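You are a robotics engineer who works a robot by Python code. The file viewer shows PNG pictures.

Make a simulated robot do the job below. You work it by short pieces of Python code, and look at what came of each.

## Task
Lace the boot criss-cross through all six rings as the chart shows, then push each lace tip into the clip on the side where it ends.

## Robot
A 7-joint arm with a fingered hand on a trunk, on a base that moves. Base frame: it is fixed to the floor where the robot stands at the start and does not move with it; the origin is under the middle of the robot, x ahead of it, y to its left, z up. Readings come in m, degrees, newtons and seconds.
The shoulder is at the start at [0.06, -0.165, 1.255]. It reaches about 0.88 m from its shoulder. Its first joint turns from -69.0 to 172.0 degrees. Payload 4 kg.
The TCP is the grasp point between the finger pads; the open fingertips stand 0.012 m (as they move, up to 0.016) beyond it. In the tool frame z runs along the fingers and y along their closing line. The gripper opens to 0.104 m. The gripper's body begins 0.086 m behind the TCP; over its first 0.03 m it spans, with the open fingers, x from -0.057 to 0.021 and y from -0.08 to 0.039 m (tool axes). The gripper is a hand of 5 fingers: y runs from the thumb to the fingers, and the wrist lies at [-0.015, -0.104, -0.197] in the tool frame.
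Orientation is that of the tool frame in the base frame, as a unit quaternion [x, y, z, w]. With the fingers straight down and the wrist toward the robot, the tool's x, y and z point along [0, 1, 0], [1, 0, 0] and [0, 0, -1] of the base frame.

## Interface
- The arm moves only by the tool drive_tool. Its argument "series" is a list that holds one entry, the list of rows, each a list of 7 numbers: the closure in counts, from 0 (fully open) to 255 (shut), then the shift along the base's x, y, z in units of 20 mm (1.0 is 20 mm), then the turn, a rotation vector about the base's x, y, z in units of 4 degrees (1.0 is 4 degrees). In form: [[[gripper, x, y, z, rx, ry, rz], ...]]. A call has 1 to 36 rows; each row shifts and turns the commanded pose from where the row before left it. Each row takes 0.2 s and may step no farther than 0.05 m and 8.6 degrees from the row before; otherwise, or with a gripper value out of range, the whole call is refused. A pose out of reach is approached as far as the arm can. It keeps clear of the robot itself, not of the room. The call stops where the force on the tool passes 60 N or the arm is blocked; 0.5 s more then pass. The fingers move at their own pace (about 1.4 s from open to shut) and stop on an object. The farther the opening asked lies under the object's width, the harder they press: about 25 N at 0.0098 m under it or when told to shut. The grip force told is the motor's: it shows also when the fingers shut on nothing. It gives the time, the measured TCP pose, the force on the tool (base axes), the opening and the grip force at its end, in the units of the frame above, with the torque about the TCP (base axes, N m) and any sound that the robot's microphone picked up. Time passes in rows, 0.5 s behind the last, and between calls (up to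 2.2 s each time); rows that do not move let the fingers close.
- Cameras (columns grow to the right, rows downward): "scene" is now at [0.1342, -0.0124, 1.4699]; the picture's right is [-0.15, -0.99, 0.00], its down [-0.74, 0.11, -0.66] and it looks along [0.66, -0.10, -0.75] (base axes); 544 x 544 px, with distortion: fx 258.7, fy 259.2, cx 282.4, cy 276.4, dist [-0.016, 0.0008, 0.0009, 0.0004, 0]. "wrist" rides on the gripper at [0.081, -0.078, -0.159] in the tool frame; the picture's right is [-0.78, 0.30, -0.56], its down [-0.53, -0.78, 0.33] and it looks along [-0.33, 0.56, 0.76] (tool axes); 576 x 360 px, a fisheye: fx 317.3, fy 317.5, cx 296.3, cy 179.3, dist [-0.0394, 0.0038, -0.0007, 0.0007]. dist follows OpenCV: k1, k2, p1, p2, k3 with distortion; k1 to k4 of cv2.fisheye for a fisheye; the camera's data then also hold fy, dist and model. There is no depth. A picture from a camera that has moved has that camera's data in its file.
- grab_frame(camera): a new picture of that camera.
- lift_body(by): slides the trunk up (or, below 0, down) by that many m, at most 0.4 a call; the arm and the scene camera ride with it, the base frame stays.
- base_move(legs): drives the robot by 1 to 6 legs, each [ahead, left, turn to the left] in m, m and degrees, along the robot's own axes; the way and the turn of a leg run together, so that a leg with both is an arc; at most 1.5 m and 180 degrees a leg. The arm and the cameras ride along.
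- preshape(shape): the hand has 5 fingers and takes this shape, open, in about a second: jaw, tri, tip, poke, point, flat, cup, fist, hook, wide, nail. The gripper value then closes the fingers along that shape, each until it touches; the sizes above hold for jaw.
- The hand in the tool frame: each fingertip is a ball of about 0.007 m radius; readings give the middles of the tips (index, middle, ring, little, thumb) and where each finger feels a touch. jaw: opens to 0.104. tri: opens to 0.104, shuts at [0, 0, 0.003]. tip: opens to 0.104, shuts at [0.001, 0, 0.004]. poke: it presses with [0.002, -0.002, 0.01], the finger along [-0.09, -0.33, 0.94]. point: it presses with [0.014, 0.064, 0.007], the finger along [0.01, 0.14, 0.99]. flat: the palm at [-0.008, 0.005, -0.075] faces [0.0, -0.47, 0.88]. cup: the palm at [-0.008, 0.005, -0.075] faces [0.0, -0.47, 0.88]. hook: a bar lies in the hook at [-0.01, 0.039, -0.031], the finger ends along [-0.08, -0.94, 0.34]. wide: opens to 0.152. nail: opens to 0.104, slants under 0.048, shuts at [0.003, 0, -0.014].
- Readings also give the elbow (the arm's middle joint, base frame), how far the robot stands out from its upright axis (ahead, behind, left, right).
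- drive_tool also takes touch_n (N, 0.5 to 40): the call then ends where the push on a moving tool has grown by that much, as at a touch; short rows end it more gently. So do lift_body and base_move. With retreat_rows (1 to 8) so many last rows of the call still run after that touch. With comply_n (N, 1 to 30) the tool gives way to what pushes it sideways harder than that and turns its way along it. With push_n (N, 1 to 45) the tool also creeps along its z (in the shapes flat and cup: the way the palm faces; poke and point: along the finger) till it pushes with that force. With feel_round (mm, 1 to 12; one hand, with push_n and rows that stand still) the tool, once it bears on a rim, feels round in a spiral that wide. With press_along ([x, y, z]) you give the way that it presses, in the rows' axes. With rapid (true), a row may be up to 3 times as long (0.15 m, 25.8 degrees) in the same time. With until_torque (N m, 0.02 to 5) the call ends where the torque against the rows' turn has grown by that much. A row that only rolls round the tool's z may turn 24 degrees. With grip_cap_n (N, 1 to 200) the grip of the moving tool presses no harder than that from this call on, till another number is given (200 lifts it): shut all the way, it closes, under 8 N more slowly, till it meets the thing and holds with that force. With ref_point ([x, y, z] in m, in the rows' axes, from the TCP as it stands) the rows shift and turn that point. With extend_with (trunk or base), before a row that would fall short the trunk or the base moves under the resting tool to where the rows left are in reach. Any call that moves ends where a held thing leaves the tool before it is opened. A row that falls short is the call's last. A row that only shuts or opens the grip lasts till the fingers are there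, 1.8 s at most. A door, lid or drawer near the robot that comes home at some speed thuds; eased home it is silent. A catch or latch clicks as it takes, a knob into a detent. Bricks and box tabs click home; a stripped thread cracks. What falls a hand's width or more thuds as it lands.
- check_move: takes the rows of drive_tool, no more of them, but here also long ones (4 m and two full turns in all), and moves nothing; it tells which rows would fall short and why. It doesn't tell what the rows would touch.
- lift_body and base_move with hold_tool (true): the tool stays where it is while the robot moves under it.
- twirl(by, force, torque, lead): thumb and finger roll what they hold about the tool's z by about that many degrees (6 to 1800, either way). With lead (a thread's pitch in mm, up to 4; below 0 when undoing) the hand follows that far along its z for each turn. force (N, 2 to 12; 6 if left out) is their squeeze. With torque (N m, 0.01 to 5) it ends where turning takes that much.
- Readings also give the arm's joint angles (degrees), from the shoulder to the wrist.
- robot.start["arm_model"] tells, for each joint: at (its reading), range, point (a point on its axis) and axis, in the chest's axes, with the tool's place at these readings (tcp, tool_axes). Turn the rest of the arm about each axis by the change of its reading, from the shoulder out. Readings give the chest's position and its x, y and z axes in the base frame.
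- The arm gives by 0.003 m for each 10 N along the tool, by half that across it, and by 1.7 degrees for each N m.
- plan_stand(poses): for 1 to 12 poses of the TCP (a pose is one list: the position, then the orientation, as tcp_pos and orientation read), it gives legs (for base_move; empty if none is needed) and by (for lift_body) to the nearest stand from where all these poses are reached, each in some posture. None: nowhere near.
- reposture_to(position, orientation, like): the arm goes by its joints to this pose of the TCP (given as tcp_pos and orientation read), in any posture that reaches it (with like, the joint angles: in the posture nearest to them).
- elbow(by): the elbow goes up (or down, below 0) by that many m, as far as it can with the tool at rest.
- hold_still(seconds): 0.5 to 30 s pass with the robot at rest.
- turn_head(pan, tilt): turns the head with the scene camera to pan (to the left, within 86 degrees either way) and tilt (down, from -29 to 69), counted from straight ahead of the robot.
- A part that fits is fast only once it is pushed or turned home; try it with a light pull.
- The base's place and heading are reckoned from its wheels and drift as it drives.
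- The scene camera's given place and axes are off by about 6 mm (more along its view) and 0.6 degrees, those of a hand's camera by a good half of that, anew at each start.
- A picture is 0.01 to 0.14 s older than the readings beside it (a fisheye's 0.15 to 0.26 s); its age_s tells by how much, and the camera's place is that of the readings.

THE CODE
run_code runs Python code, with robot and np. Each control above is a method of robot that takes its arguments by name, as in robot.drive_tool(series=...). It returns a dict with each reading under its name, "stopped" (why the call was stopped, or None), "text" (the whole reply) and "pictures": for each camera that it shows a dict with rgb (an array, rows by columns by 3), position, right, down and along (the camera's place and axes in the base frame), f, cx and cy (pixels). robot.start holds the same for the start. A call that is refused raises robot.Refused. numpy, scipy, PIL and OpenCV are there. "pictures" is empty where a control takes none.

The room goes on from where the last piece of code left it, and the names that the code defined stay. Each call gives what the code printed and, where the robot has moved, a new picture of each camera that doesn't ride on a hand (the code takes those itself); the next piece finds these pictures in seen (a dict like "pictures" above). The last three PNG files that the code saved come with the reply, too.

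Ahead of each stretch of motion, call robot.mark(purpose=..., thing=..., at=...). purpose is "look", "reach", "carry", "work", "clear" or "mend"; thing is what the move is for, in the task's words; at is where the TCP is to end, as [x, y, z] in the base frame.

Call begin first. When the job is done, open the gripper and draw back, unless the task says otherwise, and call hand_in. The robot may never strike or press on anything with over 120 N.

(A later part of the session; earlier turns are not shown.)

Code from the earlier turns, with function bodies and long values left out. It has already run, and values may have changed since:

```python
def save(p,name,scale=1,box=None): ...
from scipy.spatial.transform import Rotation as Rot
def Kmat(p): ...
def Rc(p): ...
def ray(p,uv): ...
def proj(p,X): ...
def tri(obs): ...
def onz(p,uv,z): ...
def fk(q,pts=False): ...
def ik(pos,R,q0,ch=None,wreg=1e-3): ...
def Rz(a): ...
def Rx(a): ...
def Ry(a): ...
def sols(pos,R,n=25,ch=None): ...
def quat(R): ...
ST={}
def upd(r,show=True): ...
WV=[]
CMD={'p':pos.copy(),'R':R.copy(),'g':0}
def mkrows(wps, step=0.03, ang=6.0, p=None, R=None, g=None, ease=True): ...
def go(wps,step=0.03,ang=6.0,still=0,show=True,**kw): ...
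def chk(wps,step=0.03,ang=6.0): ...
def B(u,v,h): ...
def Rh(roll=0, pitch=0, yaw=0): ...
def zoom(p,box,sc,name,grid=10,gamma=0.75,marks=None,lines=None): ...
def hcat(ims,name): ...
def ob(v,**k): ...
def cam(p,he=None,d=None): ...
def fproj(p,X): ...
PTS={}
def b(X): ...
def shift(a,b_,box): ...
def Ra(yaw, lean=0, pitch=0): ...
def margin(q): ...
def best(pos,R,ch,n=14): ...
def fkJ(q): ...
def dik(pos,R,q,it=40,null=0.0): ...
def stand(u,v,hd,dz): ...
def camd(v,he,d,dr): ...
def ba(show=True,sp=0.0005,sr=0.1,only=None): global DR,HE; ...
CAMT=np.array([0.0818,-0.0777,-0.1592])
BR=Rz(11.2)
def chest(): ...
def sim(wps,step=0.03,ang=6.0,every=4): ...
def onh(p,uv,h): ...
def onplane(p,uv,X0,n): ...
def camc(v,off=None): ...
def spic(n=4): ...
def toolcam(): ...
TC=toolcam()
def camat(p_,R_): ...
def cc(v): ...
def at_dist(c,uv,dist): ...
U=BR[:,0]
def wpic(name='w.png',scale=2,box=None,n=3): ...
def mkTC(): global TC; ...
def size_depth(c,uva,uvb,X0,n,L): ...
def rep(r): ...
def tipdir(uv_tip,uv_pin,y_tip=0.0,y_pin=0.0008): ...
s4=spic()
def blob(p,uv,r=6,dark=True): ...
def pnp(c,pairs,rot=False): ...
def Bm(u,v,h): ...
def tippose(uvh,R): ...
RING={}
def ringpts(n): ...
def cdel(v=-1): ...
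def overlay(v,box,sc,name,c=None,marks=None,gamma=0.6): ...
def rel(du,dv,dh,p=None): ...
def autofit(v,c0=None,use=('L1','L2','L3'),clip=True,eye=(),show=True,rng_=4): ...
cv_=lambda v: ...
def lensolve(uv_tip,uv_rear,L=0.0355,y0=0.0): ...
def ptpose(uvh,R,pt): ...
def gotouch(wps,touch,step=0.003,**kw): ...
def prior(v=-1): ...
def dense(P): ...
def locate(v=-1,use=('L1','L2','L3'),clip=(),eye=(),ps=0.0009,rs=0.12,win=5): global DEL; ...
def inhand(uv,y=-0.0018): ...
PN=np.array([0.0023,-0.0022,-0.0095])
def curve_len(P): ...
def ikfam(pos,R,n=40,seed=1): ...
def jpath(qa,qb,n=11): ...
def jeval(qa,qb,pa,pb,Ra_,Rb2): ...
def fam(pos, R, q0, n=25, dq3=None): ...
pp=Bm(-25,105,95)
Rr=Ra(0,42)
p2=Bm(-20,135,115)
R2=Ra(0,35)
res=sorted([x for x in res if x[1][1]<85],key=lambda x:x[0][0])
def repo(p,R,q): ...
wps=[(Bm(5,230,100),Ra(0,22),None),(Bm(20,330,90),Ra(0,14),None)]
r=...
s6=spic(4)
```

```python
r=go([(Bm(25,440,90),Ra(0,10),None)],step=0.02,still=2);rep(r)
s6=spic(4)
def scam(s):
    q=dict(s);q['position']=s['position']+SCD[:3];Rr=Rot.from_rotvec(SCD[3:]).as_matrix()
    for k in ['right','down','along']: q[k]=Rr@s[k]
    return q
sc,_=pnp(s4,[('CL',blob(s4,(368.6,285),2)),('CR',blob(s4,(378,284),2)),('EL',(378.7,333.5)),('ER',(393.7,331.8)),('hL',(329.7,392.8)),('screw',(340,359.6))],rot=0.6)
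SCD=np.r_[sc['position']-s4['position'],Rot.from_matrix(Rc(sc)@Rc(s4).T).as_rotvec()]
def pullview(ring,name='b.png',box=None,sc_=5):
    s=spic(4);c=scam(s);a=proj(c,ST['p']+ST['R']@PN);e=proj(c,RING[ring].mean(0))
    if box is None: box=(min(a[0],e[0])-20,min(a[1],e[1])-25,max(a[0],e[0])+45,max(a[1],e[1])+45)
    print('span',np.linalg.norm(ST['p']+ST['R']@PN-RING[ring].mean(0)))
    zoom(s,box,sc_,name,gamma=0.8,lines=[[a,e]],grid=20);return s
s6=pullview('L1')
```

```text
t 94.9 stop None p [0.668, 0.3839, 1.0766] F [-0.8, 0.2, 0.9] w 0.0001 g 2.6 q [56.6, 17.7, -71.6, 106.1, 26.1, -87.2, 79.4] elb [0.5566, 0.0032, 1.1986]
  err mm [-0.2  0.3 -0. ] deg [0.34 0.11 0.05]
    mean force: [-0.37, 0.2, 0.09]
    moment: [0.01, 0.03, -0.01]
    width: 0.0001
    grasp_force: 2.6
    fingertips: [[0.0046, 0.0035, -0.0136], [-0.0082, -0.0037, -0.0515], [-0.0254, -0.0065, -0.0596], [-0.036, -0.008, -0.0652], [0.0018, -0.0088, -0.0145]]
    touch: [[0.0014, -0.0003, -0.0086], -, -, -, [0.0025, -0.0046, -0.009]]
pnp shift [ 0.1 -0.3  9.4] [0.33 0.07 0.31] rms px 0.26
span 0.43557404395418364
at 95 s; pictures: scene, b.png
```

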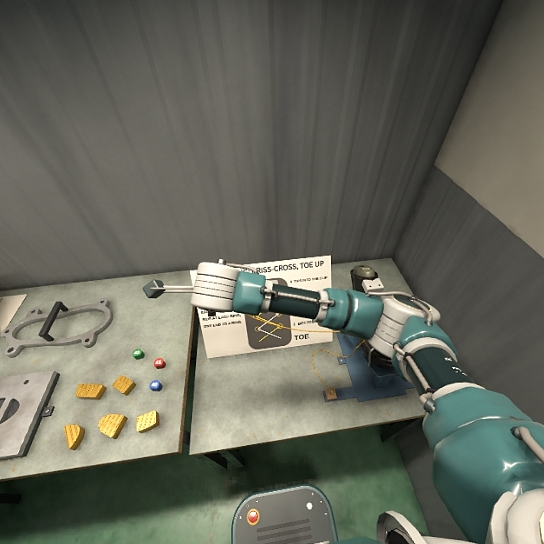

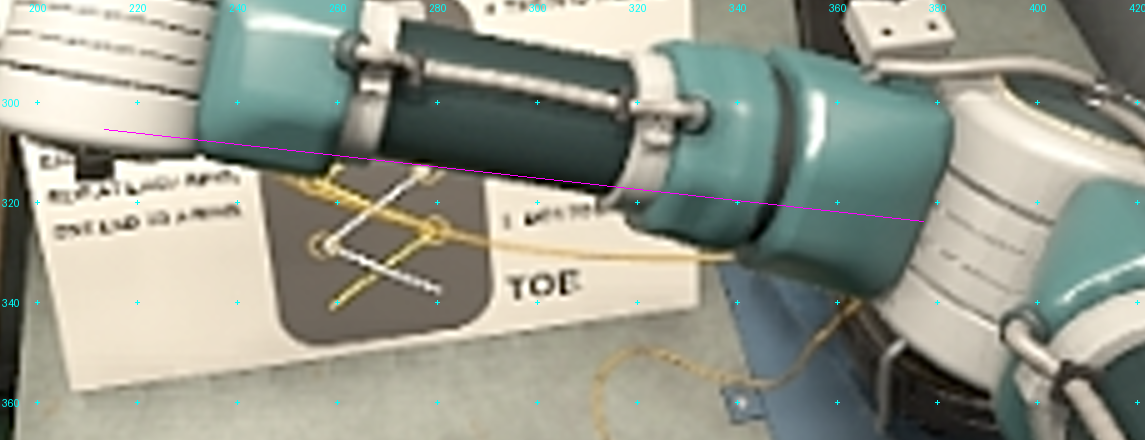

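```python
def gotouch(wps,touch,step=0.003,**kw):
    rows,p,R,g=mkrows(wps,step);p0=CMD['p'].copy();R0_=CMD['R'].copy()
    off=ST['p']-CMD['p']
    r=upd(robot.drive_tool(series=[rows],touch_n=touch,**kw))
    if r['stopped']:
        # commanded pose lies on the path, as far as the tool got
        best=None;pp=p0.copy();RR=R0_.copy()
        for rw in rows:
            for k in range(5):
                pp=pp+np.array(rw[1:4])*0.004;RR=Rot.from_rotvec(np.array(rw[4:])*0.8,degrees=True).as_matrix()@RR
                d=np.linalg.norm(pp+off-ST['p'])+0.03*Rot.from_matrix(RR@ST['R'].T).magnitude()
                if best is None or d<best[0]: best=(d,pp.copy(),RR.copy())
        CMD.update(p=best[1],R=best[2],g=g)
    else: CMD.update(p=p,R=R,g=g)
    return r
dirp=CMD['p']-RING['L1'].mean(0);dirp/=np.linalg.norm(dirp)
r=gotouch([(CMD['p']+dirp*0.05,None,None)],1.2,step=0.004);rep(r)
s6=pullview('L1')
```

```text
t 98.5 stop None p [0.6655, 0.4331, 1.0871] F [0.2, -0.2, 0.3] w 0.0001 g 2.7 q [58.5, 9.3, -71.7, 99.1, 25.2, -88.7, 79.6] elb [0.5624, 0.051, 1.2034]
    moment: [0.0, -0.01, -0.01]
    width: 0.0001
    grasp_force: 2.7
    fingertips: [[0.0046, 0.0035, -0.0136], [-0.0082, -0.0037, -0.0515], [-0.0254, -0.0065, -0.0596], [-0.036, -0.008, -0.0652], [0.0018, -0.0088, -0.0145]]
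    touch: [[0.0007, -0.0004, -0.0077], -, -, -, [0.0022, -0.0042, -0.0089]]
span 0.4859278474462284
at 99 s; pictures: scene, b.png
```

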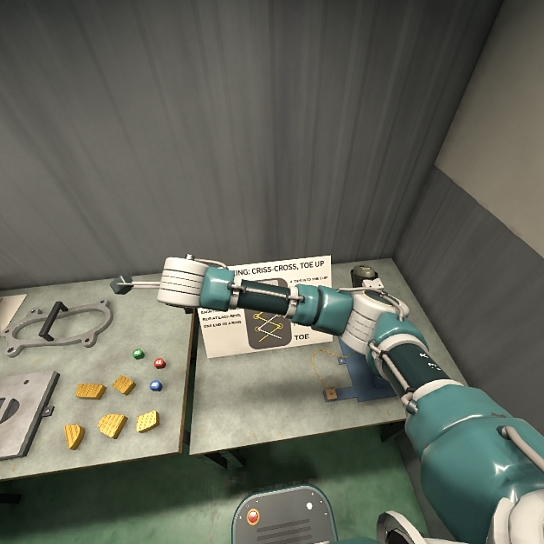

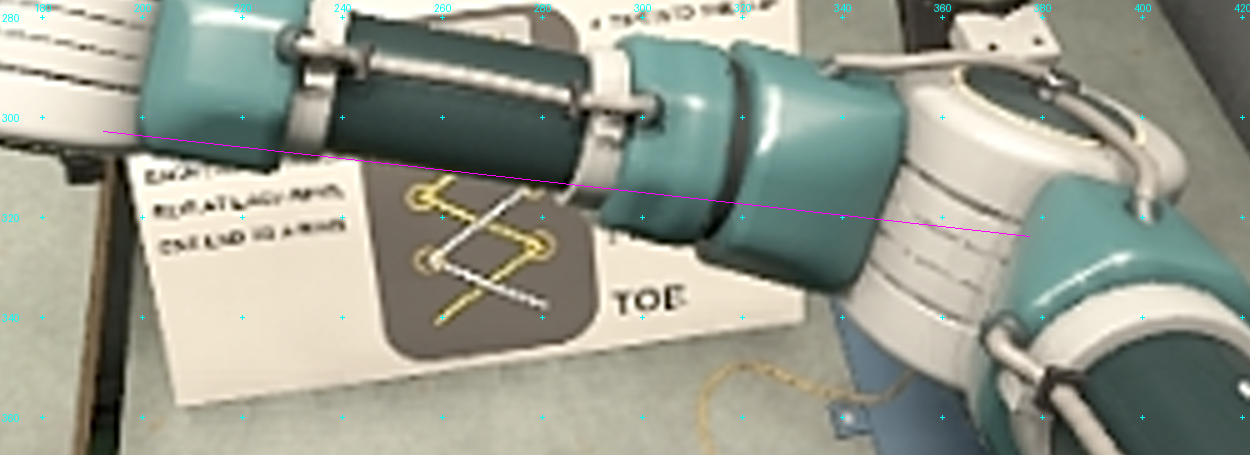

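```python
wps=[(Bm(-20,465,-20),Ra(0,0),None),(Bm(-45,400,-130),Ra(0,-5),None),(Bm(-45,325,-190),Ra(0,0),None)]
sim(wps);chk(wps)
robot.mark(purpose='carry',thing='the right lace tip to the table',at=Bm(-45,320,-213).tolist())
r=go(wps,step=0.03);rep(r)
r=gotouch([(Bm(-45,320,-205),None,None,0.005),(Bm(-45,320,-226),None,None,0.003)],1.5);rep(r)
print(b(ST['p']))
w=wpic()
```

```text
3 e0.0000 [ 52  10 -82  98  16 -89  83] tcp [-10. 470.   4.] elb [-166.  132.  183.] wr [-114.  448.  201.] cam [-87. 546. 166.]
7 e0.0000 [ 46  14 -89  95   9 -84  86] tcp [-35. 426. -86.] elb [-194.  108.  156.] wr [-139.  421.  112.] cam [-113.  516.   69.]
11 e0.0000 [ 41  22 -92  92   3 -72  90] tcp [ -45.  362. -160.] elb [-224.   63.  144.] wr [-149.  356.   38.] cam [-123.  451.   -5.]
13 e0.0000 [ 39  27 -93  90   0 -63  92] tcp [ -45.  325. -190.] elb [-240.   35.  145.] wr [-149.  310.    7.] cam [-123.  407.  -31.]
14 every row is in reach
fingertips at the last pose, as now bent (base frame): [[0.626, 0.262, 0.81], [0.62, 0.249, 0.849], [0.62, 0.232, 0.857], [0.623, 0.221, 0.863], [0.613, 0.258, 0.812]]
t 101.8 stop None p [0.6228, 0.258, 0.7966] F [0.2, -0.2, 0.4] w 0.0001 g 2.6 q [38.5, 26.8, -92.3, 89.8, 0.6, -63.1, 92.1] elb [0.4807, -0.0661, 1.131]
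  err mm [ 0.9  0.8 -0. ] deg [ 0.15  0.18 -0.33]
    moment: [0.01, -0.03, 0.0]
    width: 0.0001
    grasp_force: 2.6
    fingertips: [[0.0046, 0.0035, -0.0136], [-0.0082, -0.0037, -0.0515], [-0.0254, -0.0065, -0.0596], [-0.036, -0.008, -0.0652], [0.0018, -0.0088, -0.0145]]
    touch: [[0.0015, -0.0016, -0.0082], -, -, -, [0.0021, -0.004, -0.0091]]
t 104.1 stop stopped in row 9: the force on the tool changed by as much as was asked; the commanded pose now lies on the row's line, as far along as the tool got p [0.6219, 0.2536, 0.775] F [0.3, 0.2, 0.1] w 0.0001 g 3.0 q [37.3, 25.6, -93.2, 85.1, -1.1, -59.7, 93.8] elb [0.4813, -0.0566, 1.1249]
    moment: [0.01, -0.02, -0.01]
    width: 0.0001
    grasp_force: 3.0
    fingertips: [[0.0046, 0.0035, -0.0136], [-0.0082, -0.0037, -0.0515], [-0.0254, -0.0065, -0.0596], [-0.036, -0.008, -0.0652], [0.0018, -0.0088, -0.0145]]
    touch: [[0.0014, -0.0004, -0.0084], -, -, -, [0.0022, -0.0046, -0.0098]]
[ -45.6797  321.5065 -211.6222]
WV 39 given-cmd [-0.4  2.5 -0.3]
at 104 s; pictures: scene, w.png
```

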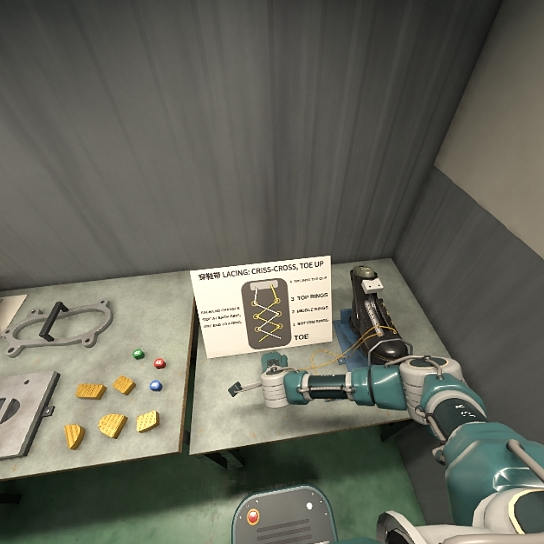

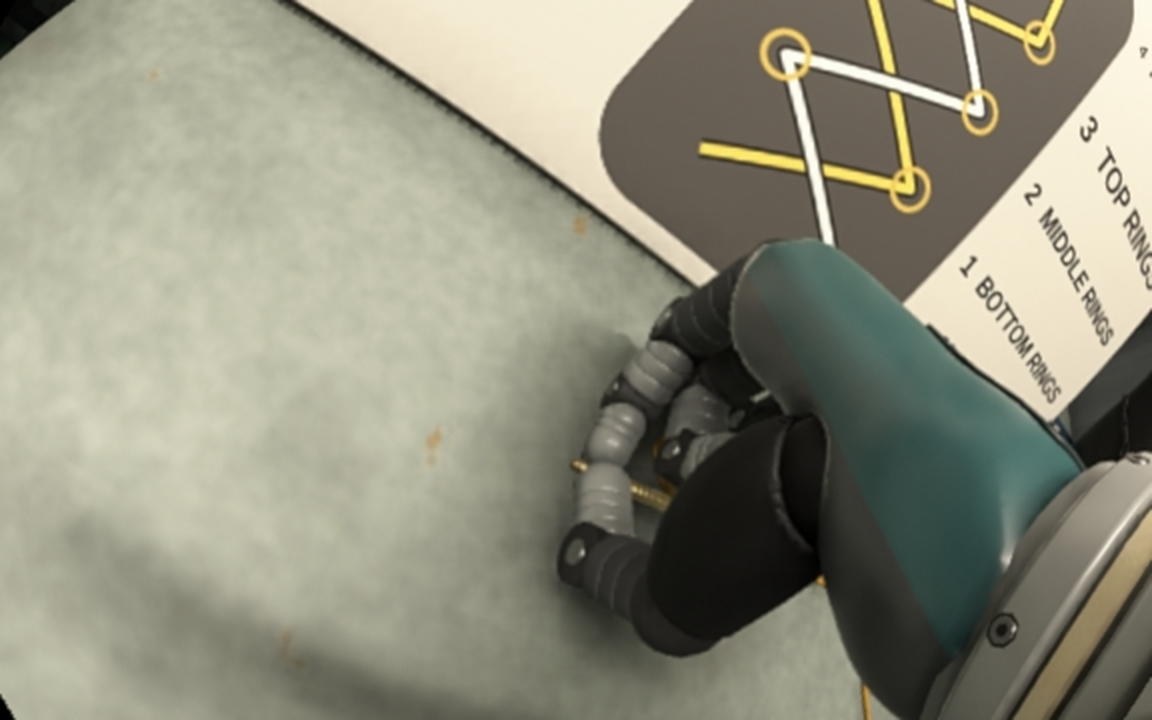

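```python
robot.mark(purpose='clear',thing='the right lace tip',at=rel(0,0,40).tolist())
r=go([(rel(0,0,0.5),None,215),(None,None,None),(rel(0,0,15),None,None),(rel(-5,0,50),None,None)],step=0.015,still=1)
w=wpic()
Rg=Ra(90,-80);PG=np.array([0.0025,-0.0015,-0.0115])
DEL=BR@np.array([0.0028,-0.0005,0.0])
gA=(-132.2,151.9,-173.5)
wps=[(Bm(-110,260,-95),Ra(45,-30),None),(Bm(-165,175,-100),Ra(85,-70),None),ptpose((gA[0]-28,gA[1],gA[2]+8),Rg,PG)]
sim(wps);chk(wps)
```

```text
t 107.3 stop None p [0.6172, 0.2529, 0.824] F [-0.7, 1.2, 0.2] w 0.0162 g 0.0 q [39.1, 29.4, -91.1, 95.7, 1.7, -66.4, 90.6] elb [0.4864, -0.0762, 1.1389]
  err mm [-0.8  1.6 -1. ] deg [ 0.06  0.25 -0.17]
WV 40 given-cmd [ 0.6  0.1 -2.7]
3 e0.0000 [  44   35 -100  107   -4  -69   76] tcp [ -77.  293. -132.] elb [-237.  -10.  179.] wr [-195.  283.   58.] cam [-196.  374.   -0.]
7 e0.0000 [  49   41 -109  117  -11  -70   61] tcp [-103.  267. -102.] elb [-236.  -38.  208.] wr [-235.  255.   78.] cam [-258.  326.    1.]
11 e0.0000 [  48   47 -119  119  -34  -68   56] tcp [-127.  234.  -97.] elb [-260.  -68.  219.] wr [-289.  206.   55.] cam [-311.  258.  -37.]
15 e0.0000 [  45   53 -128  114  -63  -66   57] tcp [-149.  200.  -99.] elb [-288.  -92.  228.] wr [-333.  141.   13.] cam [-342.  177.  -88.]
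19 e0.0000 [  42   52 -134   99  -87  -70   63] tcp [-160.  168. -122.] elb [-298.  -91.  218.] wr [-351.   74.  -51.] cam [-341.  101. -155.]
21 e0.0000 [  37   45 -133   81  -93  -77   71] tcp [-151.  154. -165.] elb [-297.  -62.  181.] wr [-343.   49. -116.] cam [-322.   76. -218.]
22 every row is in reach
fingertips at the last pose, as now bent (base frame): [[0.536, 0.083, 0.82], [0.508, 0.058, 0.837], [0.504, 0.053, 0.855], [0.5, 0.051, 0.867], [0.541, 0.051, 0.821]]
at 107 s; pictures: scene, w.png
```

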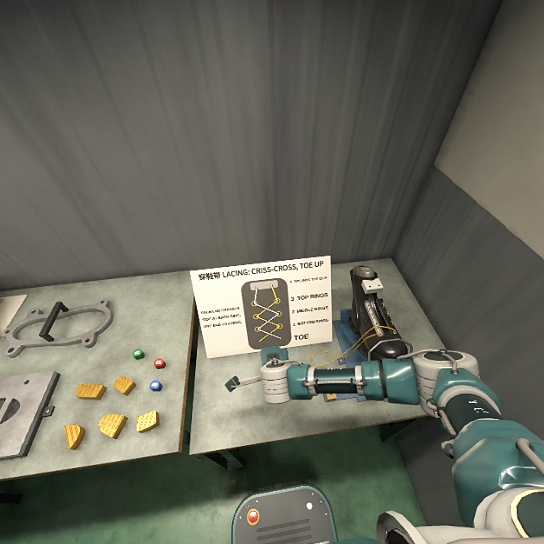

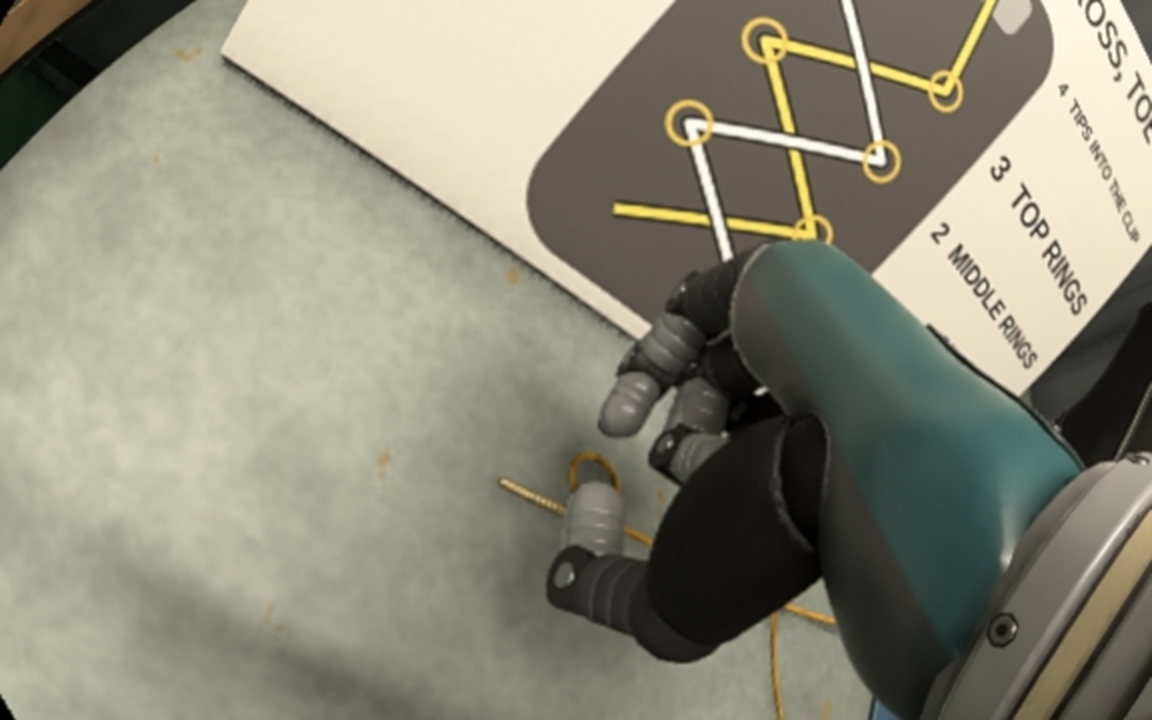

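```python
robot.mark(purpose='reach',thing='the left lace tip',at=ptpose(gA,Rg,PG)[0].tolist())
r=go(wps,still=2);rep(r)
w=wpic();c=locate(-1,use=())
zoom(w,(215,180,335,280),9,'a.png',gamma=0.7,marks=list(fproj(c,np.array([Bm(-132.2,151.9,-189.8),Bm(-132.2,151.9,-169.8)]))))
```

```text
t 112.3 stop None p [0.5519, 0.0708, 0.822] F [0.0, -0.5, -0.5] w 0.0162 g 0.0 q [30.1, 48.4, -121.6, 80.9, -99.7, -71.0, 71.0] elb [0.4242, -0.1849, 1.1657]
  err mm [1.  2.1 0.4] deg [ 0.01 -0.05  0.04]
    mean force: [0.35, -0.15, -0.83]
    moment: [0.01, 0.01, 0.01]
    width: 0.0162
    grasp_force: 0.0
    fingertips: [[0.0031, 0.0162, -0.0133], [-0.0079, -0.0032, -0.0479], [-0.0251, -0.007, -0.0561], [-0.036, -0.008, -0.0617], [0.0016, -0.0156, -0.0146]]
WV 41 given-cmd [ 1.1  1.5 -0. ]
DEL [ 3.9 -0.2  0.8] vs prior [0. 0. 0.] rms 0.00 NP [-162.5  153.2 -164.1]
at 112 s; pictures: scene, w.png, a.png
```

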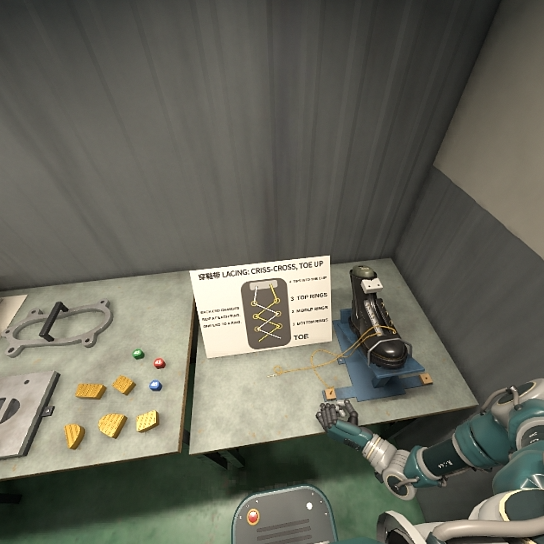

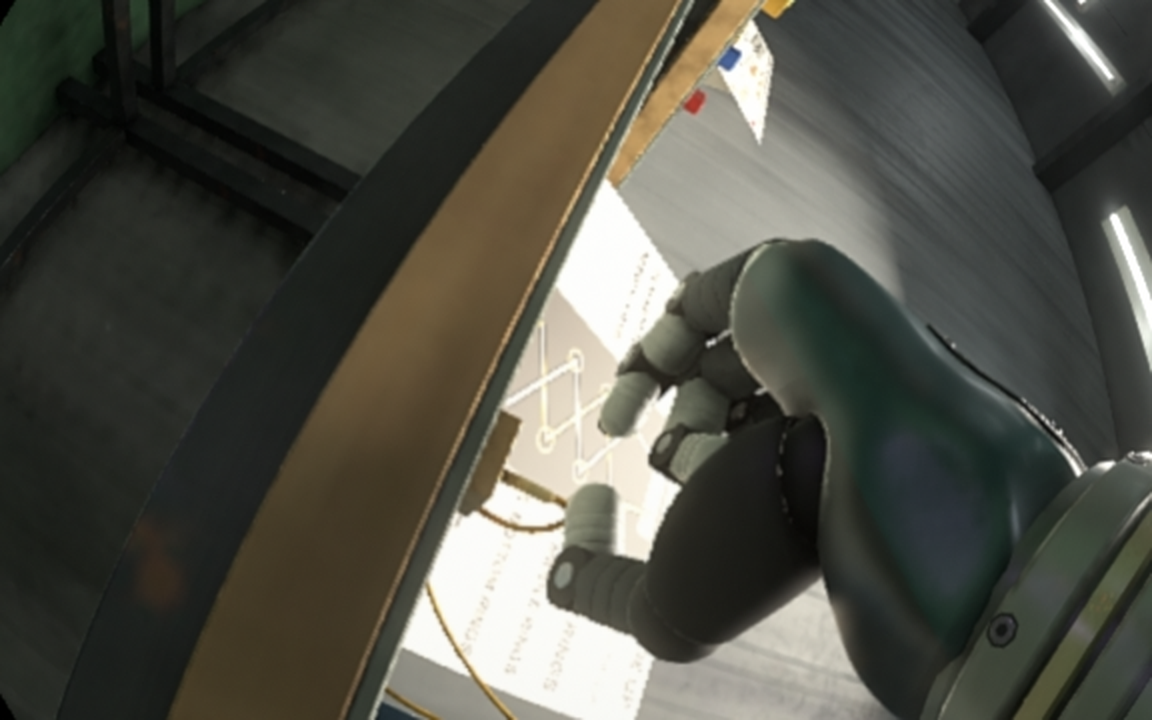

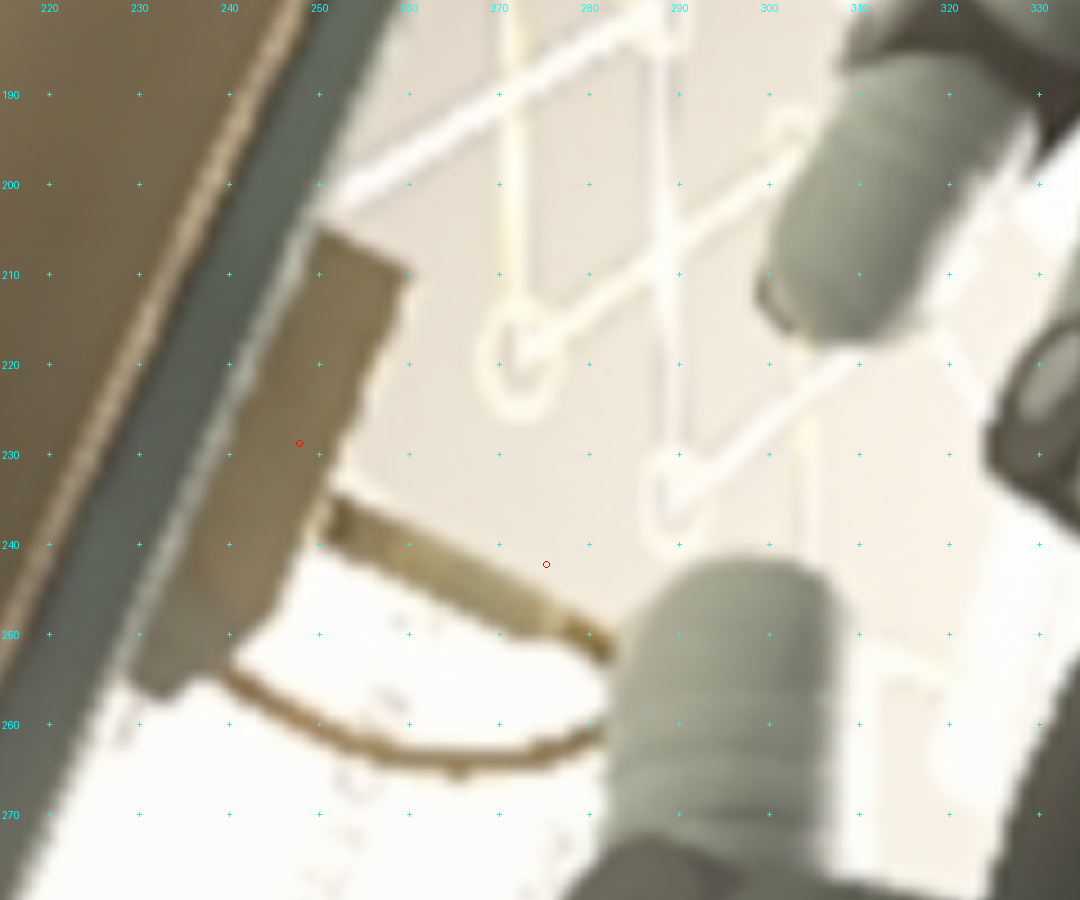

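```python
A,Bp=size_depth(c,(260.3,209.3),(245.3,247.3),Bm(-146,0,0),U,0.0287);print(b(A),b(Bp))
for u_ in (-136,-132,-128): print(b(onplane(c,(277,249),Bm(u_,0,0),U)),b(onplane(c,(251,237),Bm(u_,0,0),U)))
s6=spic(6);sc=scam(s6)
tcp=CMD['p']+DEL
mk=[proj(sc,tcp+ST['R']@np.array(ST['r']['fingertips'][k])) for k in (0,4)]+[proj(sc,A),proj(sc,Bp)]+[proj(sc,onplane(c,(277,249),Bm(u_,0,0),U)) for u_ in (-136,-128)]
hcat([zoom(s6,(312,380,352,425),16,None,gamma=0.7,marks=mk),zoom(s6,(355,295,405,345),13,None,gamma=0.7,marks=[proj(sc,PTS[n]) for n in ('EL','ER')])],'a.png')
```

```text
[-130.9393  169.0151 -186.9577] [-130.9393  140.3177 -186.5757]
[-136.      146.6871 -168.266 ] [-136.      146.3702 -186.5796]
[-132.      148.2365 -167.1531] [-132.      147.9126 -185.8693]
[-128.      149.7859 -166.0402] [-128.     149.455 -185.159]
at 112 s; pictures: a.png
```

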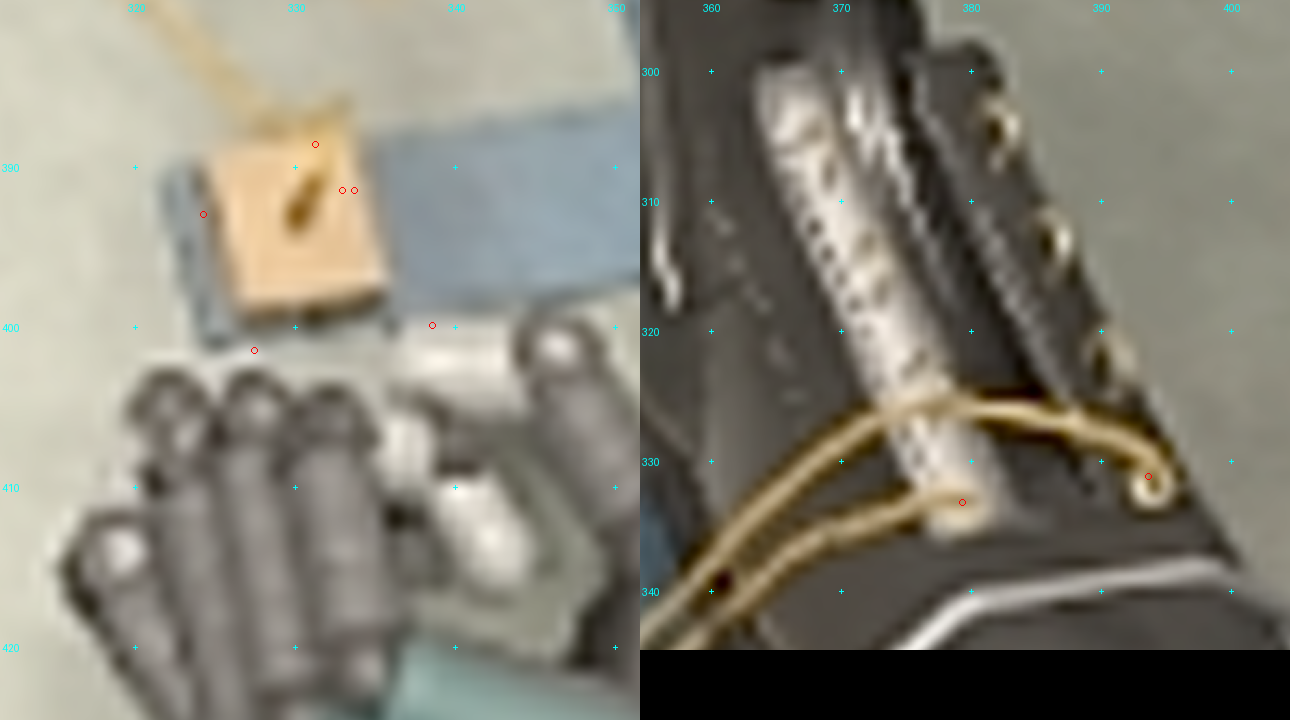

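```python
gA=(-130,149,-171)
r=go([ptpose((gA[0]-14,gA[1],gA[2]+1),Rg,PG),ptpose(gA,Rg,PG)],step=0.007,still=2);rep(r)
w=wpic(None);c=locate(-1,use=())
print(b(CMD['p']+DEL+ST['R']@PG))
zoom(w,(245,185,335,275),9,'a.png',gamma=0.7,marks=[fproj(TC,PG)[0]])
```

```text
t 114.0 stop None p [0.5812, 0.0718, 0.8148] F [0.3, -0.3, 0.2] w 0.0162 g 0.1 q [31.8, 47.0, -120.7, 77.3, -99.6, -69.0, 74.6] elb [0.433, -0.1769, 1.163]
  err mm [ 1.1  0.6 -0.5] deg [ 0.01 -0.05  0.04]
    mean force: [-0.01, 0.3, -0.13]
    moment: [-0.01, -0.03, 0.02]
    width: 0.0162
    grasp_force: 0.1
    fingertips: [[0.0031, 0.0162, -0.0133], [-0.0079, -0.0032, -0.0479], [-0.0251, -0.007, -0.0561], [-0.036, -0.008, -0.0617], [0.0016, -0.0156, -0.0146]]
WV 42 given-cmd [1.9 1.4 0.4]
DEL [ 4.7 -0.3  1.2] vs prior [0. 0. 0.] rms 0.00 NP [-132.7  149.9 -170. ]
[-129.2546  148.9007 -170.6251]
at 114 s; pictures: scene, a.png
```

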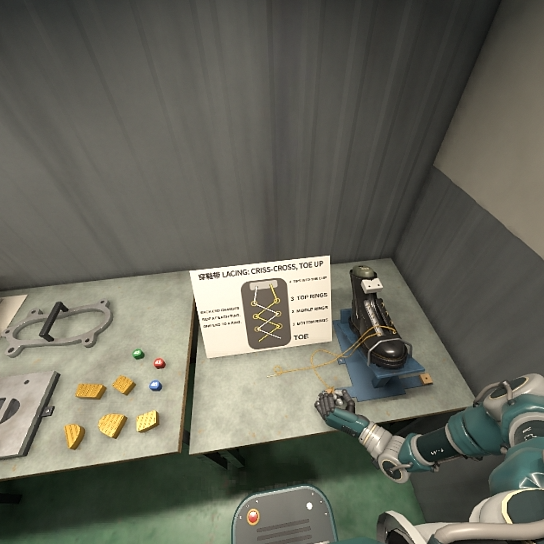

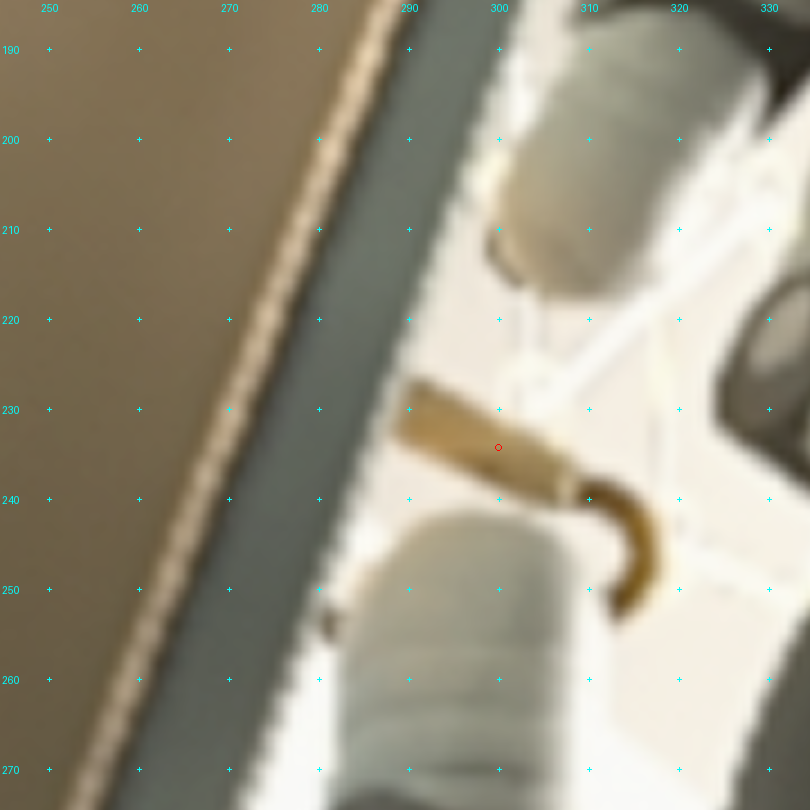

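```python
X,e=tri([(WV[41]['c'],(277,249)),(WV[42]['c'],(309,239))]);print(b(X),e)
r=go([(rel(0,0,1.5),None,None),(None,None,255)],still=3,grip_cap_n=3);rep(r)
w=wpic(None)
zoom(w,(255,195,335,265),8,'a.png',gamma=0.7,marks=[fproj(TC,PG)[0]])
```

```text
[-137.9969  145.2199 -168.271 ] [array([0.4, 1.3]), array([-0.5, -1.5])]
t 115.7 stop None p [0.5806, 0.0724, 0.8156] F [0.3, -0.3, 0.4] w 0.0 g 2.2 q [31.9, 47.2, -120.7, 77.7, -99.6, -68.9, 74.4] elb [0.4353, -0.1788, 1.1657]
  err mm [ 0.5  1.2 -1.2] deg [-0.    0.11  0.04]
    mean force: [0.21, 0.16, 0.11]
    moment: [-0.01, 0.0, 0.0]
    width: 0.0
    grasp_force: 2.2
    fingertips: [[0.0038, 0.0035, -0.0131], [-0.0074, -0.0038, -0.0513], [-0.0248, -0.0074, -0.0603], [-0.0361, -0.0081, -0.065], [0.0026, -0.011, -0.0158]]
    touch: [[0.0011, -0.0021, -0.0086], -, -, -, [-0.0001, -0.0068, -0.0079]]
WV 43 given-cmd [ 1.7  1.9 -1.6]
at 116 s; pictures: scene, a.png
```

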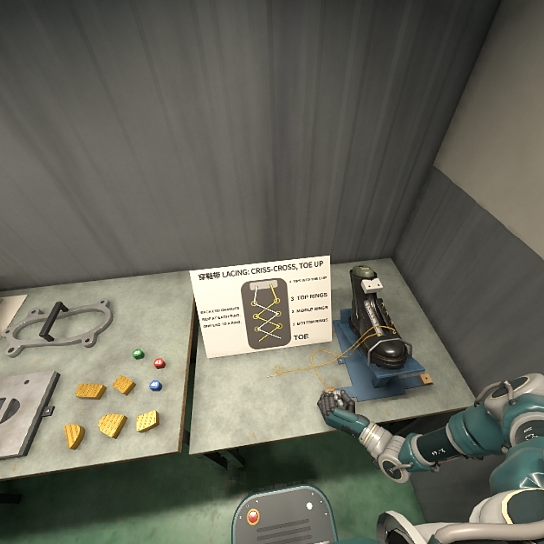

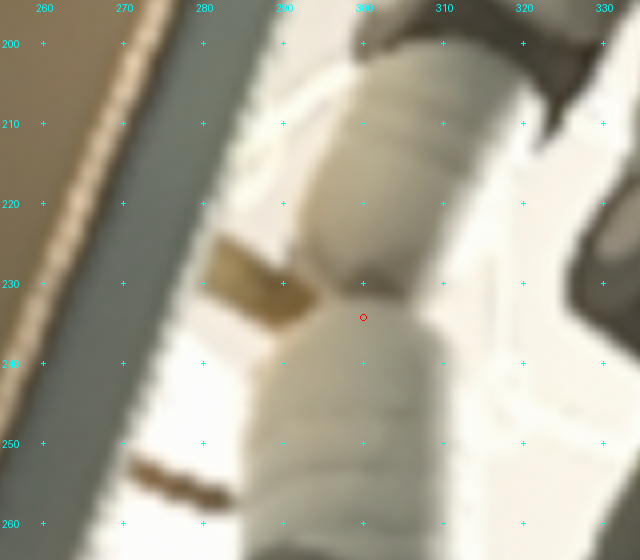

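```python
robot.mark(purpose='carry',thing='the left lace tip',at=rel(0,0,60).tolist())
r=go([(rel(0,0,16),None,None,0.005),(rel(0,0,60),None,None,0.015)],still=1);rep(r)
w=wpic(None)
zoom(w,(235,190,335,270),9,'a.png',gamma=0.7,marks=[fproj(TC,PG)[0]])
DEL=BR@np.array([0.0,0.0,0.0])
Rt=Ra(180,-20)
wps=[(Bm(-135,140,-20),Ra(100,-60),None),(Bm(-90,90,70),Ra(130,-35),None),(Bm(-30,20,55),Rt,None)]
sim(wps);chk(wps)
```

```text
t 117.5 stop None p [0.5829, 0.0731, 0.8765] F [-0.6, -0.5, -0.6] w 0.0 g 2.7 q [37.9, 56.4, -121.7, 93.9, -98.9, -64.3, 68.0] elb [0.4377, -0.2144, 1.2101]
  err mm [ 2.8  1.9 -0.3] deg [-0.09  0.1  -0.03]
    moment: [-0.04, 0.0, 0.03]
    width: 0.0
    grasp_force: 2.7
    fingertips: [[0.0038, 0.0035, -0.0131], [-0.0074, -0.0038, -0.0513], [-0.025, -0.0057, -0.0595], [-0.0362, -0.0067, -0.066], [0.0018, -0.011, -0.0155]]
    touch: [[0.0005, -0.0024, -0.0085], -, -, -, [0.0002, -0.0061, -0.0094]]
WV 44 given-cmd [2.6 0.3 1.3]
3 e0.0000 [  63   80 -128  118 -113  -28   90] tcp [-135.  140.  -20.] elb [-375. -164.  343.] wr [-278.    9.   92.] cam [-298.   32.  -11.]
7 e0.1609 [ 112   89 -147  113 -164  -31  172] tcp [-109.  111.   31.] elb [-416. -172.  377.] wr [-169.  -61.  206.] cam [-227.  -34.   86.]
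11 e0.3036 [  46   92  -66   99 -164  -59  172] tcp [-83.  82.  68.] elb [-424. -173.  388.] wr [-123. -153.  279.] cam [-138.  -83.  157.]
15 e0.3631 [ 129   59 -147   82 -164  -87  172] tcp [-57.  51.  62.] elb [-283. -119.  492.] wr [ 23. -83. 402.] cam [ -42. -111.  169.]
19 e0.4107 [ 125   44 -147   72 -164 -103  158] tcp [-30.  20.  55.] elb [-219.  -59.  521.] wr [ 87. -21. 431.] cam [  48. -111.  177.]
20 would fall short: row 7, 8, 9, 10, 11, 12, 13, 14, 15, 16, 17, 18, 19, 20 (row 7: joint 3, 5 at its end (1 is at the shoulder); short by 0.015 m and 5.0 degrees; another posture of the arm reaches the last pose; with extend_with the robot looks for a place from which the rows are in reach)
fingertips at the last pose, as now bent (base frame): [[0.695, -0.047, 1.052], [0.703, -0.048, 1.093], [0.703, -0.034, 1.106], [0.703, -0.026, 1.115], [0.71, -0.043, 1.054]]
at 118 s; pictures: scene, a.png
```

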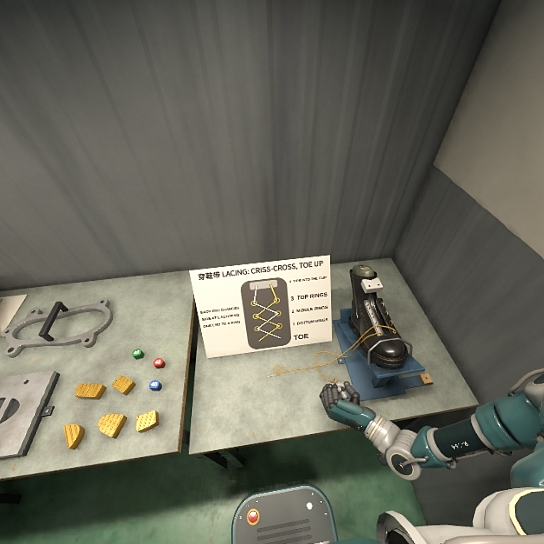

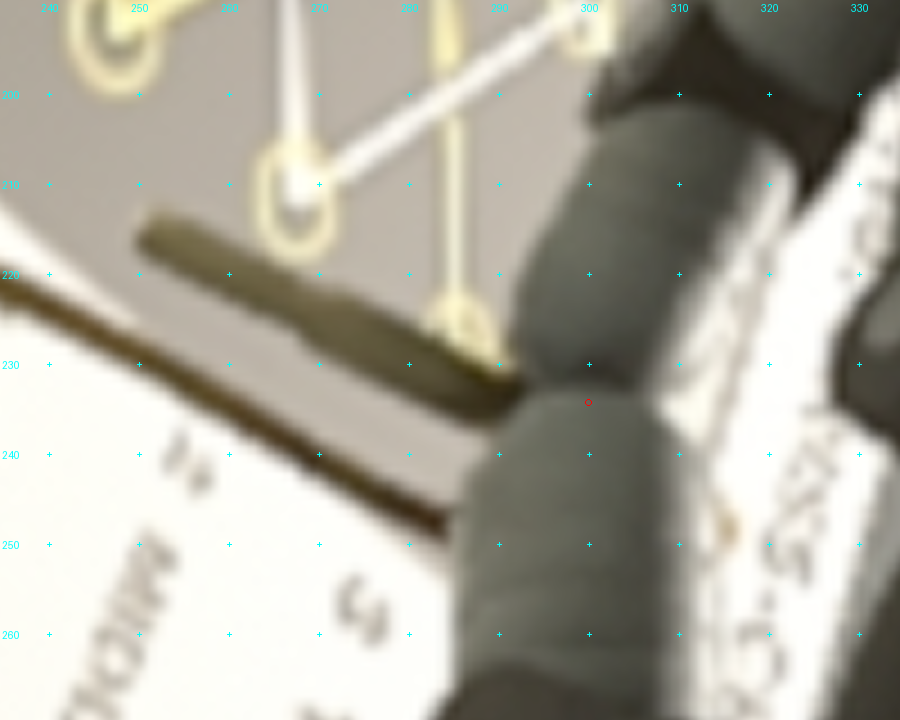

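```python
for pit in (0,15):
  for lean in (-20,0):
    for uvh in [(-30,0,5),(0,-30,0),(30,-30,0)]:
        F=fam(Bm(*uvh),Ra(180,lean,pit),[68,56,-92,76,-93,91,35]);F=sorted(F,key=lambda q:-margin(q))
        print(pit,lean,uvh,np.round(F[0]) if F else None,round(margin(F[0])) if F else None)
pa=Bm(-140,145,-20);Ra1=Ra(90,-70);o,Rb_=chest();qa=ST['q'].copy()
for t in np.linspace(0,1,8): qa,e,P=dik(Rb_.T@(CMD['p']+(pa-CMD['p'])*t-o),Rb_.T@Ra(90,-80+10*t),qa,20)
print(np.round(qa))
pb=Bm(-60,30,110);Rb2=Ra(180,-15,15)
res=[(jeval(qa,q,pa,pb,Ra1,Rb2),q,margin(q)) for q in fam(pb,Rb2,[68,56,-92,76,-93,91,35])]
res=sorted(res,key=lambda x:x[0][0])
for x in res[:8:2]: print(np.round(x[0],3),np.round(x[1]),round(x[2]))
for p_,R_,P_ in jpath(qa,res[0][1],9): print(np.round(b(p_)),'x',np.round(R_[:,0]@BR,2),'z',np.round(R_[:,2]@BR,2),'wr',np.round(b(P_[5])),'cam',np.round(b(p_+R_@CAMT)))
```

```text
0 -20 (-30, 0, 5) [  87.   48. -125.   61.  -51.   93.   -4.] 22
0 -20 (0, -30, 0) [  83.   42. -126.   43.  -48.   99.  -14.] 16
0 -20 (30, -30, 0) [  79.   31. -134.   24.  -40.  104.  -22.] 11
0 0 (-30, 0, 5) [  87.   46. -121.   70.  -67.   93.   18.] 22
0 0 (0, -30, 0) [  85.   42. -122.   56.  -66.   96.    9.] 19
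0 0 (30, -30, 0) [  85.   34. -130.   43.  -58.   96.    2.] 17
15 -20 (-30, 0, 5) [  82.   61. -108.   78.  -67.   83.    2.] 32
15 -20 (0, -30, 0) [  85.   56. -116.   66.  -61.   83.   -7.] 31
15 -20 (30, -30, 0) [  83.   50. -115.   56.  -58.   86.  -10.] 29
15 0 (-30, 0, 5) [  85.   58. -112.   86.  -80.   83.   27.] 32
15 0 (0, -30, 0) [  84.   55. -112.   75.  -79.   84.   19.] 31
15 0 (30, -30, 0) [  84.   49. -112.   67.  -77.   85.   15.] 30
[  49.   75. -123.  119.  -95.  -46.   65.]
[  0.088  12.629 -64.534] [ 120.   61. -142.   98.  -57.   80.   14.] 5
[  0.089  12.566 -60.76 ] [ 110.   65. -128.   98.  -62.   85.   17.] 19
[  0.089  12.421 -58.5  ] [  99.   68. -113.   98.  -67.   90.   20.] 25
[  0.089  12.194 -56.88 ] [ 88.  69. -98.  98. -71.  94.  21.] 21
[-140.  145.  -20.] x [-0.34 -0.   -0.94] z [ 0.94 -0.   -0.34] wr [-320.   41.   62.] cam [-318.   67.  -42.]
[-116.  147.  -46.] x [-0.38 -0.24 -0.89] z [ 0.91  0.06 -0.41] wr [-274.   36.   68.] cam [-280.   42.  -39.]
[-95. 141. -61.] x [-0.39 -0.45 -0.8 ] z [ 0.87  0.12 -0.48] wr [-227.   32.   83.] cam [-240.   16.  -23.]
[-76. 128. -65.] x [-0.36 -0.63 -0.69] z [ 0.81  0.16 -0.57] wr [-181.   27.  104.] cam [-197.   -8.    4.]
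[-62. 111. -56.] x [-0.3  -0.77 -0.56] z [ 0.73  0.19 -0.66] wr [-137.   21.  134.] cam [-155.  -30.   41.]
[-53.  91. -34.] x [-0.22 -0.87 -0.44] z [ 0.63  0.22 -0.74] wr [-97.  15. 171.] cam [-114.  -49.   87.]
[-48.  70.   1.] x [-0.13 -0.93 -0.34] z [ 0.52  0.23 -0.82] wr [-61.   8. 216.] cam [-76. -65. 139.]
[-51.  49.  50.] x [-0.03 -0.96 -0.28] z [ 0.39  0.24 -0.89] wr [-31.   1. 267.] cam [-44. -79. 197.]
[-60.  30. 110.] x [ 0.07 -0.97 -0.25] z [ 0.25  0.26 -0.93] wr [ -9.  -7. 325.] cam [-19. -90. 258.]
at 118 s; pictures: none, as the robot has not moved
```

```python
def jrows(qa,qb,pos_fn,n,Rend,Rstart=None):
    # waypoints whose orientation follows a joint-linear path
    J=jpath(qa,qb,n+1);Rs=CMD['R'] if Rstart is None else Rstart
    e0=Rot.from_matrix(Rs@J[0][1].T).as_rotvec();e1=Rot.from_matrix(Rend@J[-1][1].T).as_rotvec()
    return [(pos_fn(i/n),Rot.from_rotvec(e0*(1-i/n)+e1*i/n).as_matrix()@J[i][1],None) for i in range(1,n+1)]
def spline(pts):
    from scipy.interpolate import CubicSpline
    pts=np.array(pts);s=np.r_[0,np.cumsum(np.linalg.norm(np.diff(pts,axis=0),axis=1))];cs=CubicSpline(s/s[-1],pts,bc_type='natural');return lambda t:cs(t)
Rb2=Ra(180,-15,10);pb=Bm(-42,18,45)
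Fb=fam(pb,Rb2,[85,60,-112,80,-67,85,10]);qb=min(Fb,key=lambda q:abs(q[2]+112));print(np.round(qb))
wps=jrows(ST['q'],qb,spline([CMD['p'],Bm(-135,135,-20),Bm(-100,80,45),pb]),24,Rb2)
sim(wps,every=3,ang=8);chk(wps,ang=8)
```

```text
[  89.   61. -111.   84.  -67.   89.   13.]
2 e0.0000 [  46   67 -123  109  -92  -45   50] tcp [-130.  148.  -76.] elb [-336. -138.  277.] wr [-306.   45.   16.] cam [-295.   45.  -91.]
5 e0.0000 [  55   76 -123  122  -69  -26   22] tcp [-135.  143.  -43.] elb [-361. -158.  323.] wr [-290.   48.   88.] cam [-288.   25.  -17.]
8 e0.0000 [  86   80 -143  130  -12  -17  -34] tcp [-134.  131.  -12.] elb [-365. -165.  366.] wr [-261.   51.  153.] cam [-268.    7.   55.]
11 e0.0000 [ 104   83 -147  132   56  -27  -98] tcp [-125.  114.   17.] elb [-378. -168.  385.] wr [-220.   47.  208.] cam [-232.  -12.  120.]
14 e0.0000 [ 114   79 -146  127   84  -42 -121] tcp [-109.   91.   38.] elb [-361. -164.  403.] wr [-166.   37.  248.] cam [-183.  -33.  169.]
17 e0.0000 [ 116   72 -144  117  103  -54 -139] tcp [-89.  67.  49.] elb [-324. -152.  424.] wr [-105.   22.  268.] cam [-124.  -56.  196.]
20 e0.0000 [ 112   63 -141  102  117  -66 -156] tcp [-66.  43.  50.] elb [-278. -131.  435.] wr [-40.   3. 268.] cam [-57. -80. 201.]
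23 e0.0014 [ 104   55 -136   84  125  -80 -172] tcp [-42.  18.  45.] elb [-231. -102.  425.] wr [ 27. -19. 255.] cam [  11. -102.  189.]
24 every row is in reach
fingertips at the last pose, as now bent (base frame): [[0.681, -0.051, 1.042], [0.681, -0.049, 1.083], [0.679, -0.035, 1.096], [0.677, -0.026, 1.104], [0.695, -0.047, 1.047]]
at 118 s; pictures: scene
```

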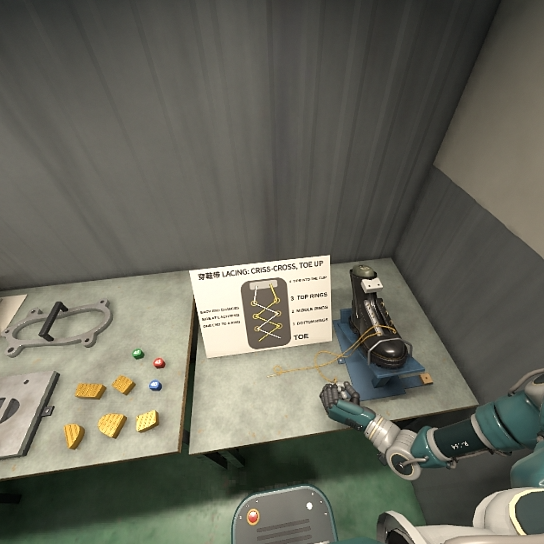

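```python
pa=Bm(-130,140,90);Ra1=Ra(92,-82);qa=ST['q'].copy()
for t in np.linspace(0,1,10): qa,e,P=dik(Rb_.T@(CMD['p']+(pa-CMD['p'])*t-o),Rb_.T@Ra(90+2*t,-80-2*t),qa,20)
print(np.round(qa))
pb=Bm(-50,25,100);Rb2=Ra(180,-15,10)
res=[(jeval(qa,q,pa,pb,Ra1,Rb2),q,margin(q)) for q in fam(pb,Rb2,[68,56,-92,76,-93,91,35])]
qb=min(res,key=lambda x:abs(x[1][2]+112))[1];print(np.round(qb))
for p_,R_,P_ in jpath(qa,qb,9): print(np.round(b(p_)),'z',np.round(R_[:,2]@BR,2),'wr',np.round(b(P_[5])),'cam',np.round(b(p_+R_@CAMT)))
chk([(pa,Ra1,None)])
```

```text
[  54.   88. -121.  130. -105.  -44.   66.]
[  98.   63. -114.   90.  -64.   93.   17.]
[-130.  140.   90.] z [ 0.99  0.03 -0.14] wr [-319.   29.  132.] cam [-296.   56.   31.]
[-105.  135.   40.] z [ 0.96  0.09 -0.25] wr [-276.   21.  128.] cam [-265.   24.   21.]
[-84. 122.   2.] z [ 0.92  0.13 -0.37] wr [-231.   13.  131.] cam [-230.   -6.   25.]
[-66. 103. -22.] z [ 0.85  0.15 -0.5 ] wr [-184.    7.  141.] cam [-191.  -33.   42.]
[-53.  83. -30.] z [ 0.76  0.17 -0.62] wr [-138.    1.  160.] cam [-150.  -55.   69.]
[-45.  63. -22.] z [ 0.65  0.18 -0.74] wr [-93.  -4. 186.] cam [-109.  -71.  104.]
[-42.  47.   3.] z [ 0.51  0.2  -0.84] wr [-51.  -7. 220.] cam [-69. -83. 146.]
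[-44.  34.  44.] z [ 0.35  0.22 -0.91] wr [-13. -10. 262.] cam [-31. -91. 193.]
[-50.  25. 100.] z [ 0.17  0.26 -0.95] wr [ 19. -12. 310.] cam [  4. -95. 244.]
7 every row is in reach
fingertips at the last pose, as now bent (base frame): [[0.562, 0.061, 1.073], [0.527, 0.046, 1.091], [0.523, 0.041, 1.109], [0.519, 0.039, 1.12], [0.564, 0.046, 1.076]]
at 118 s; pictures: scene
```

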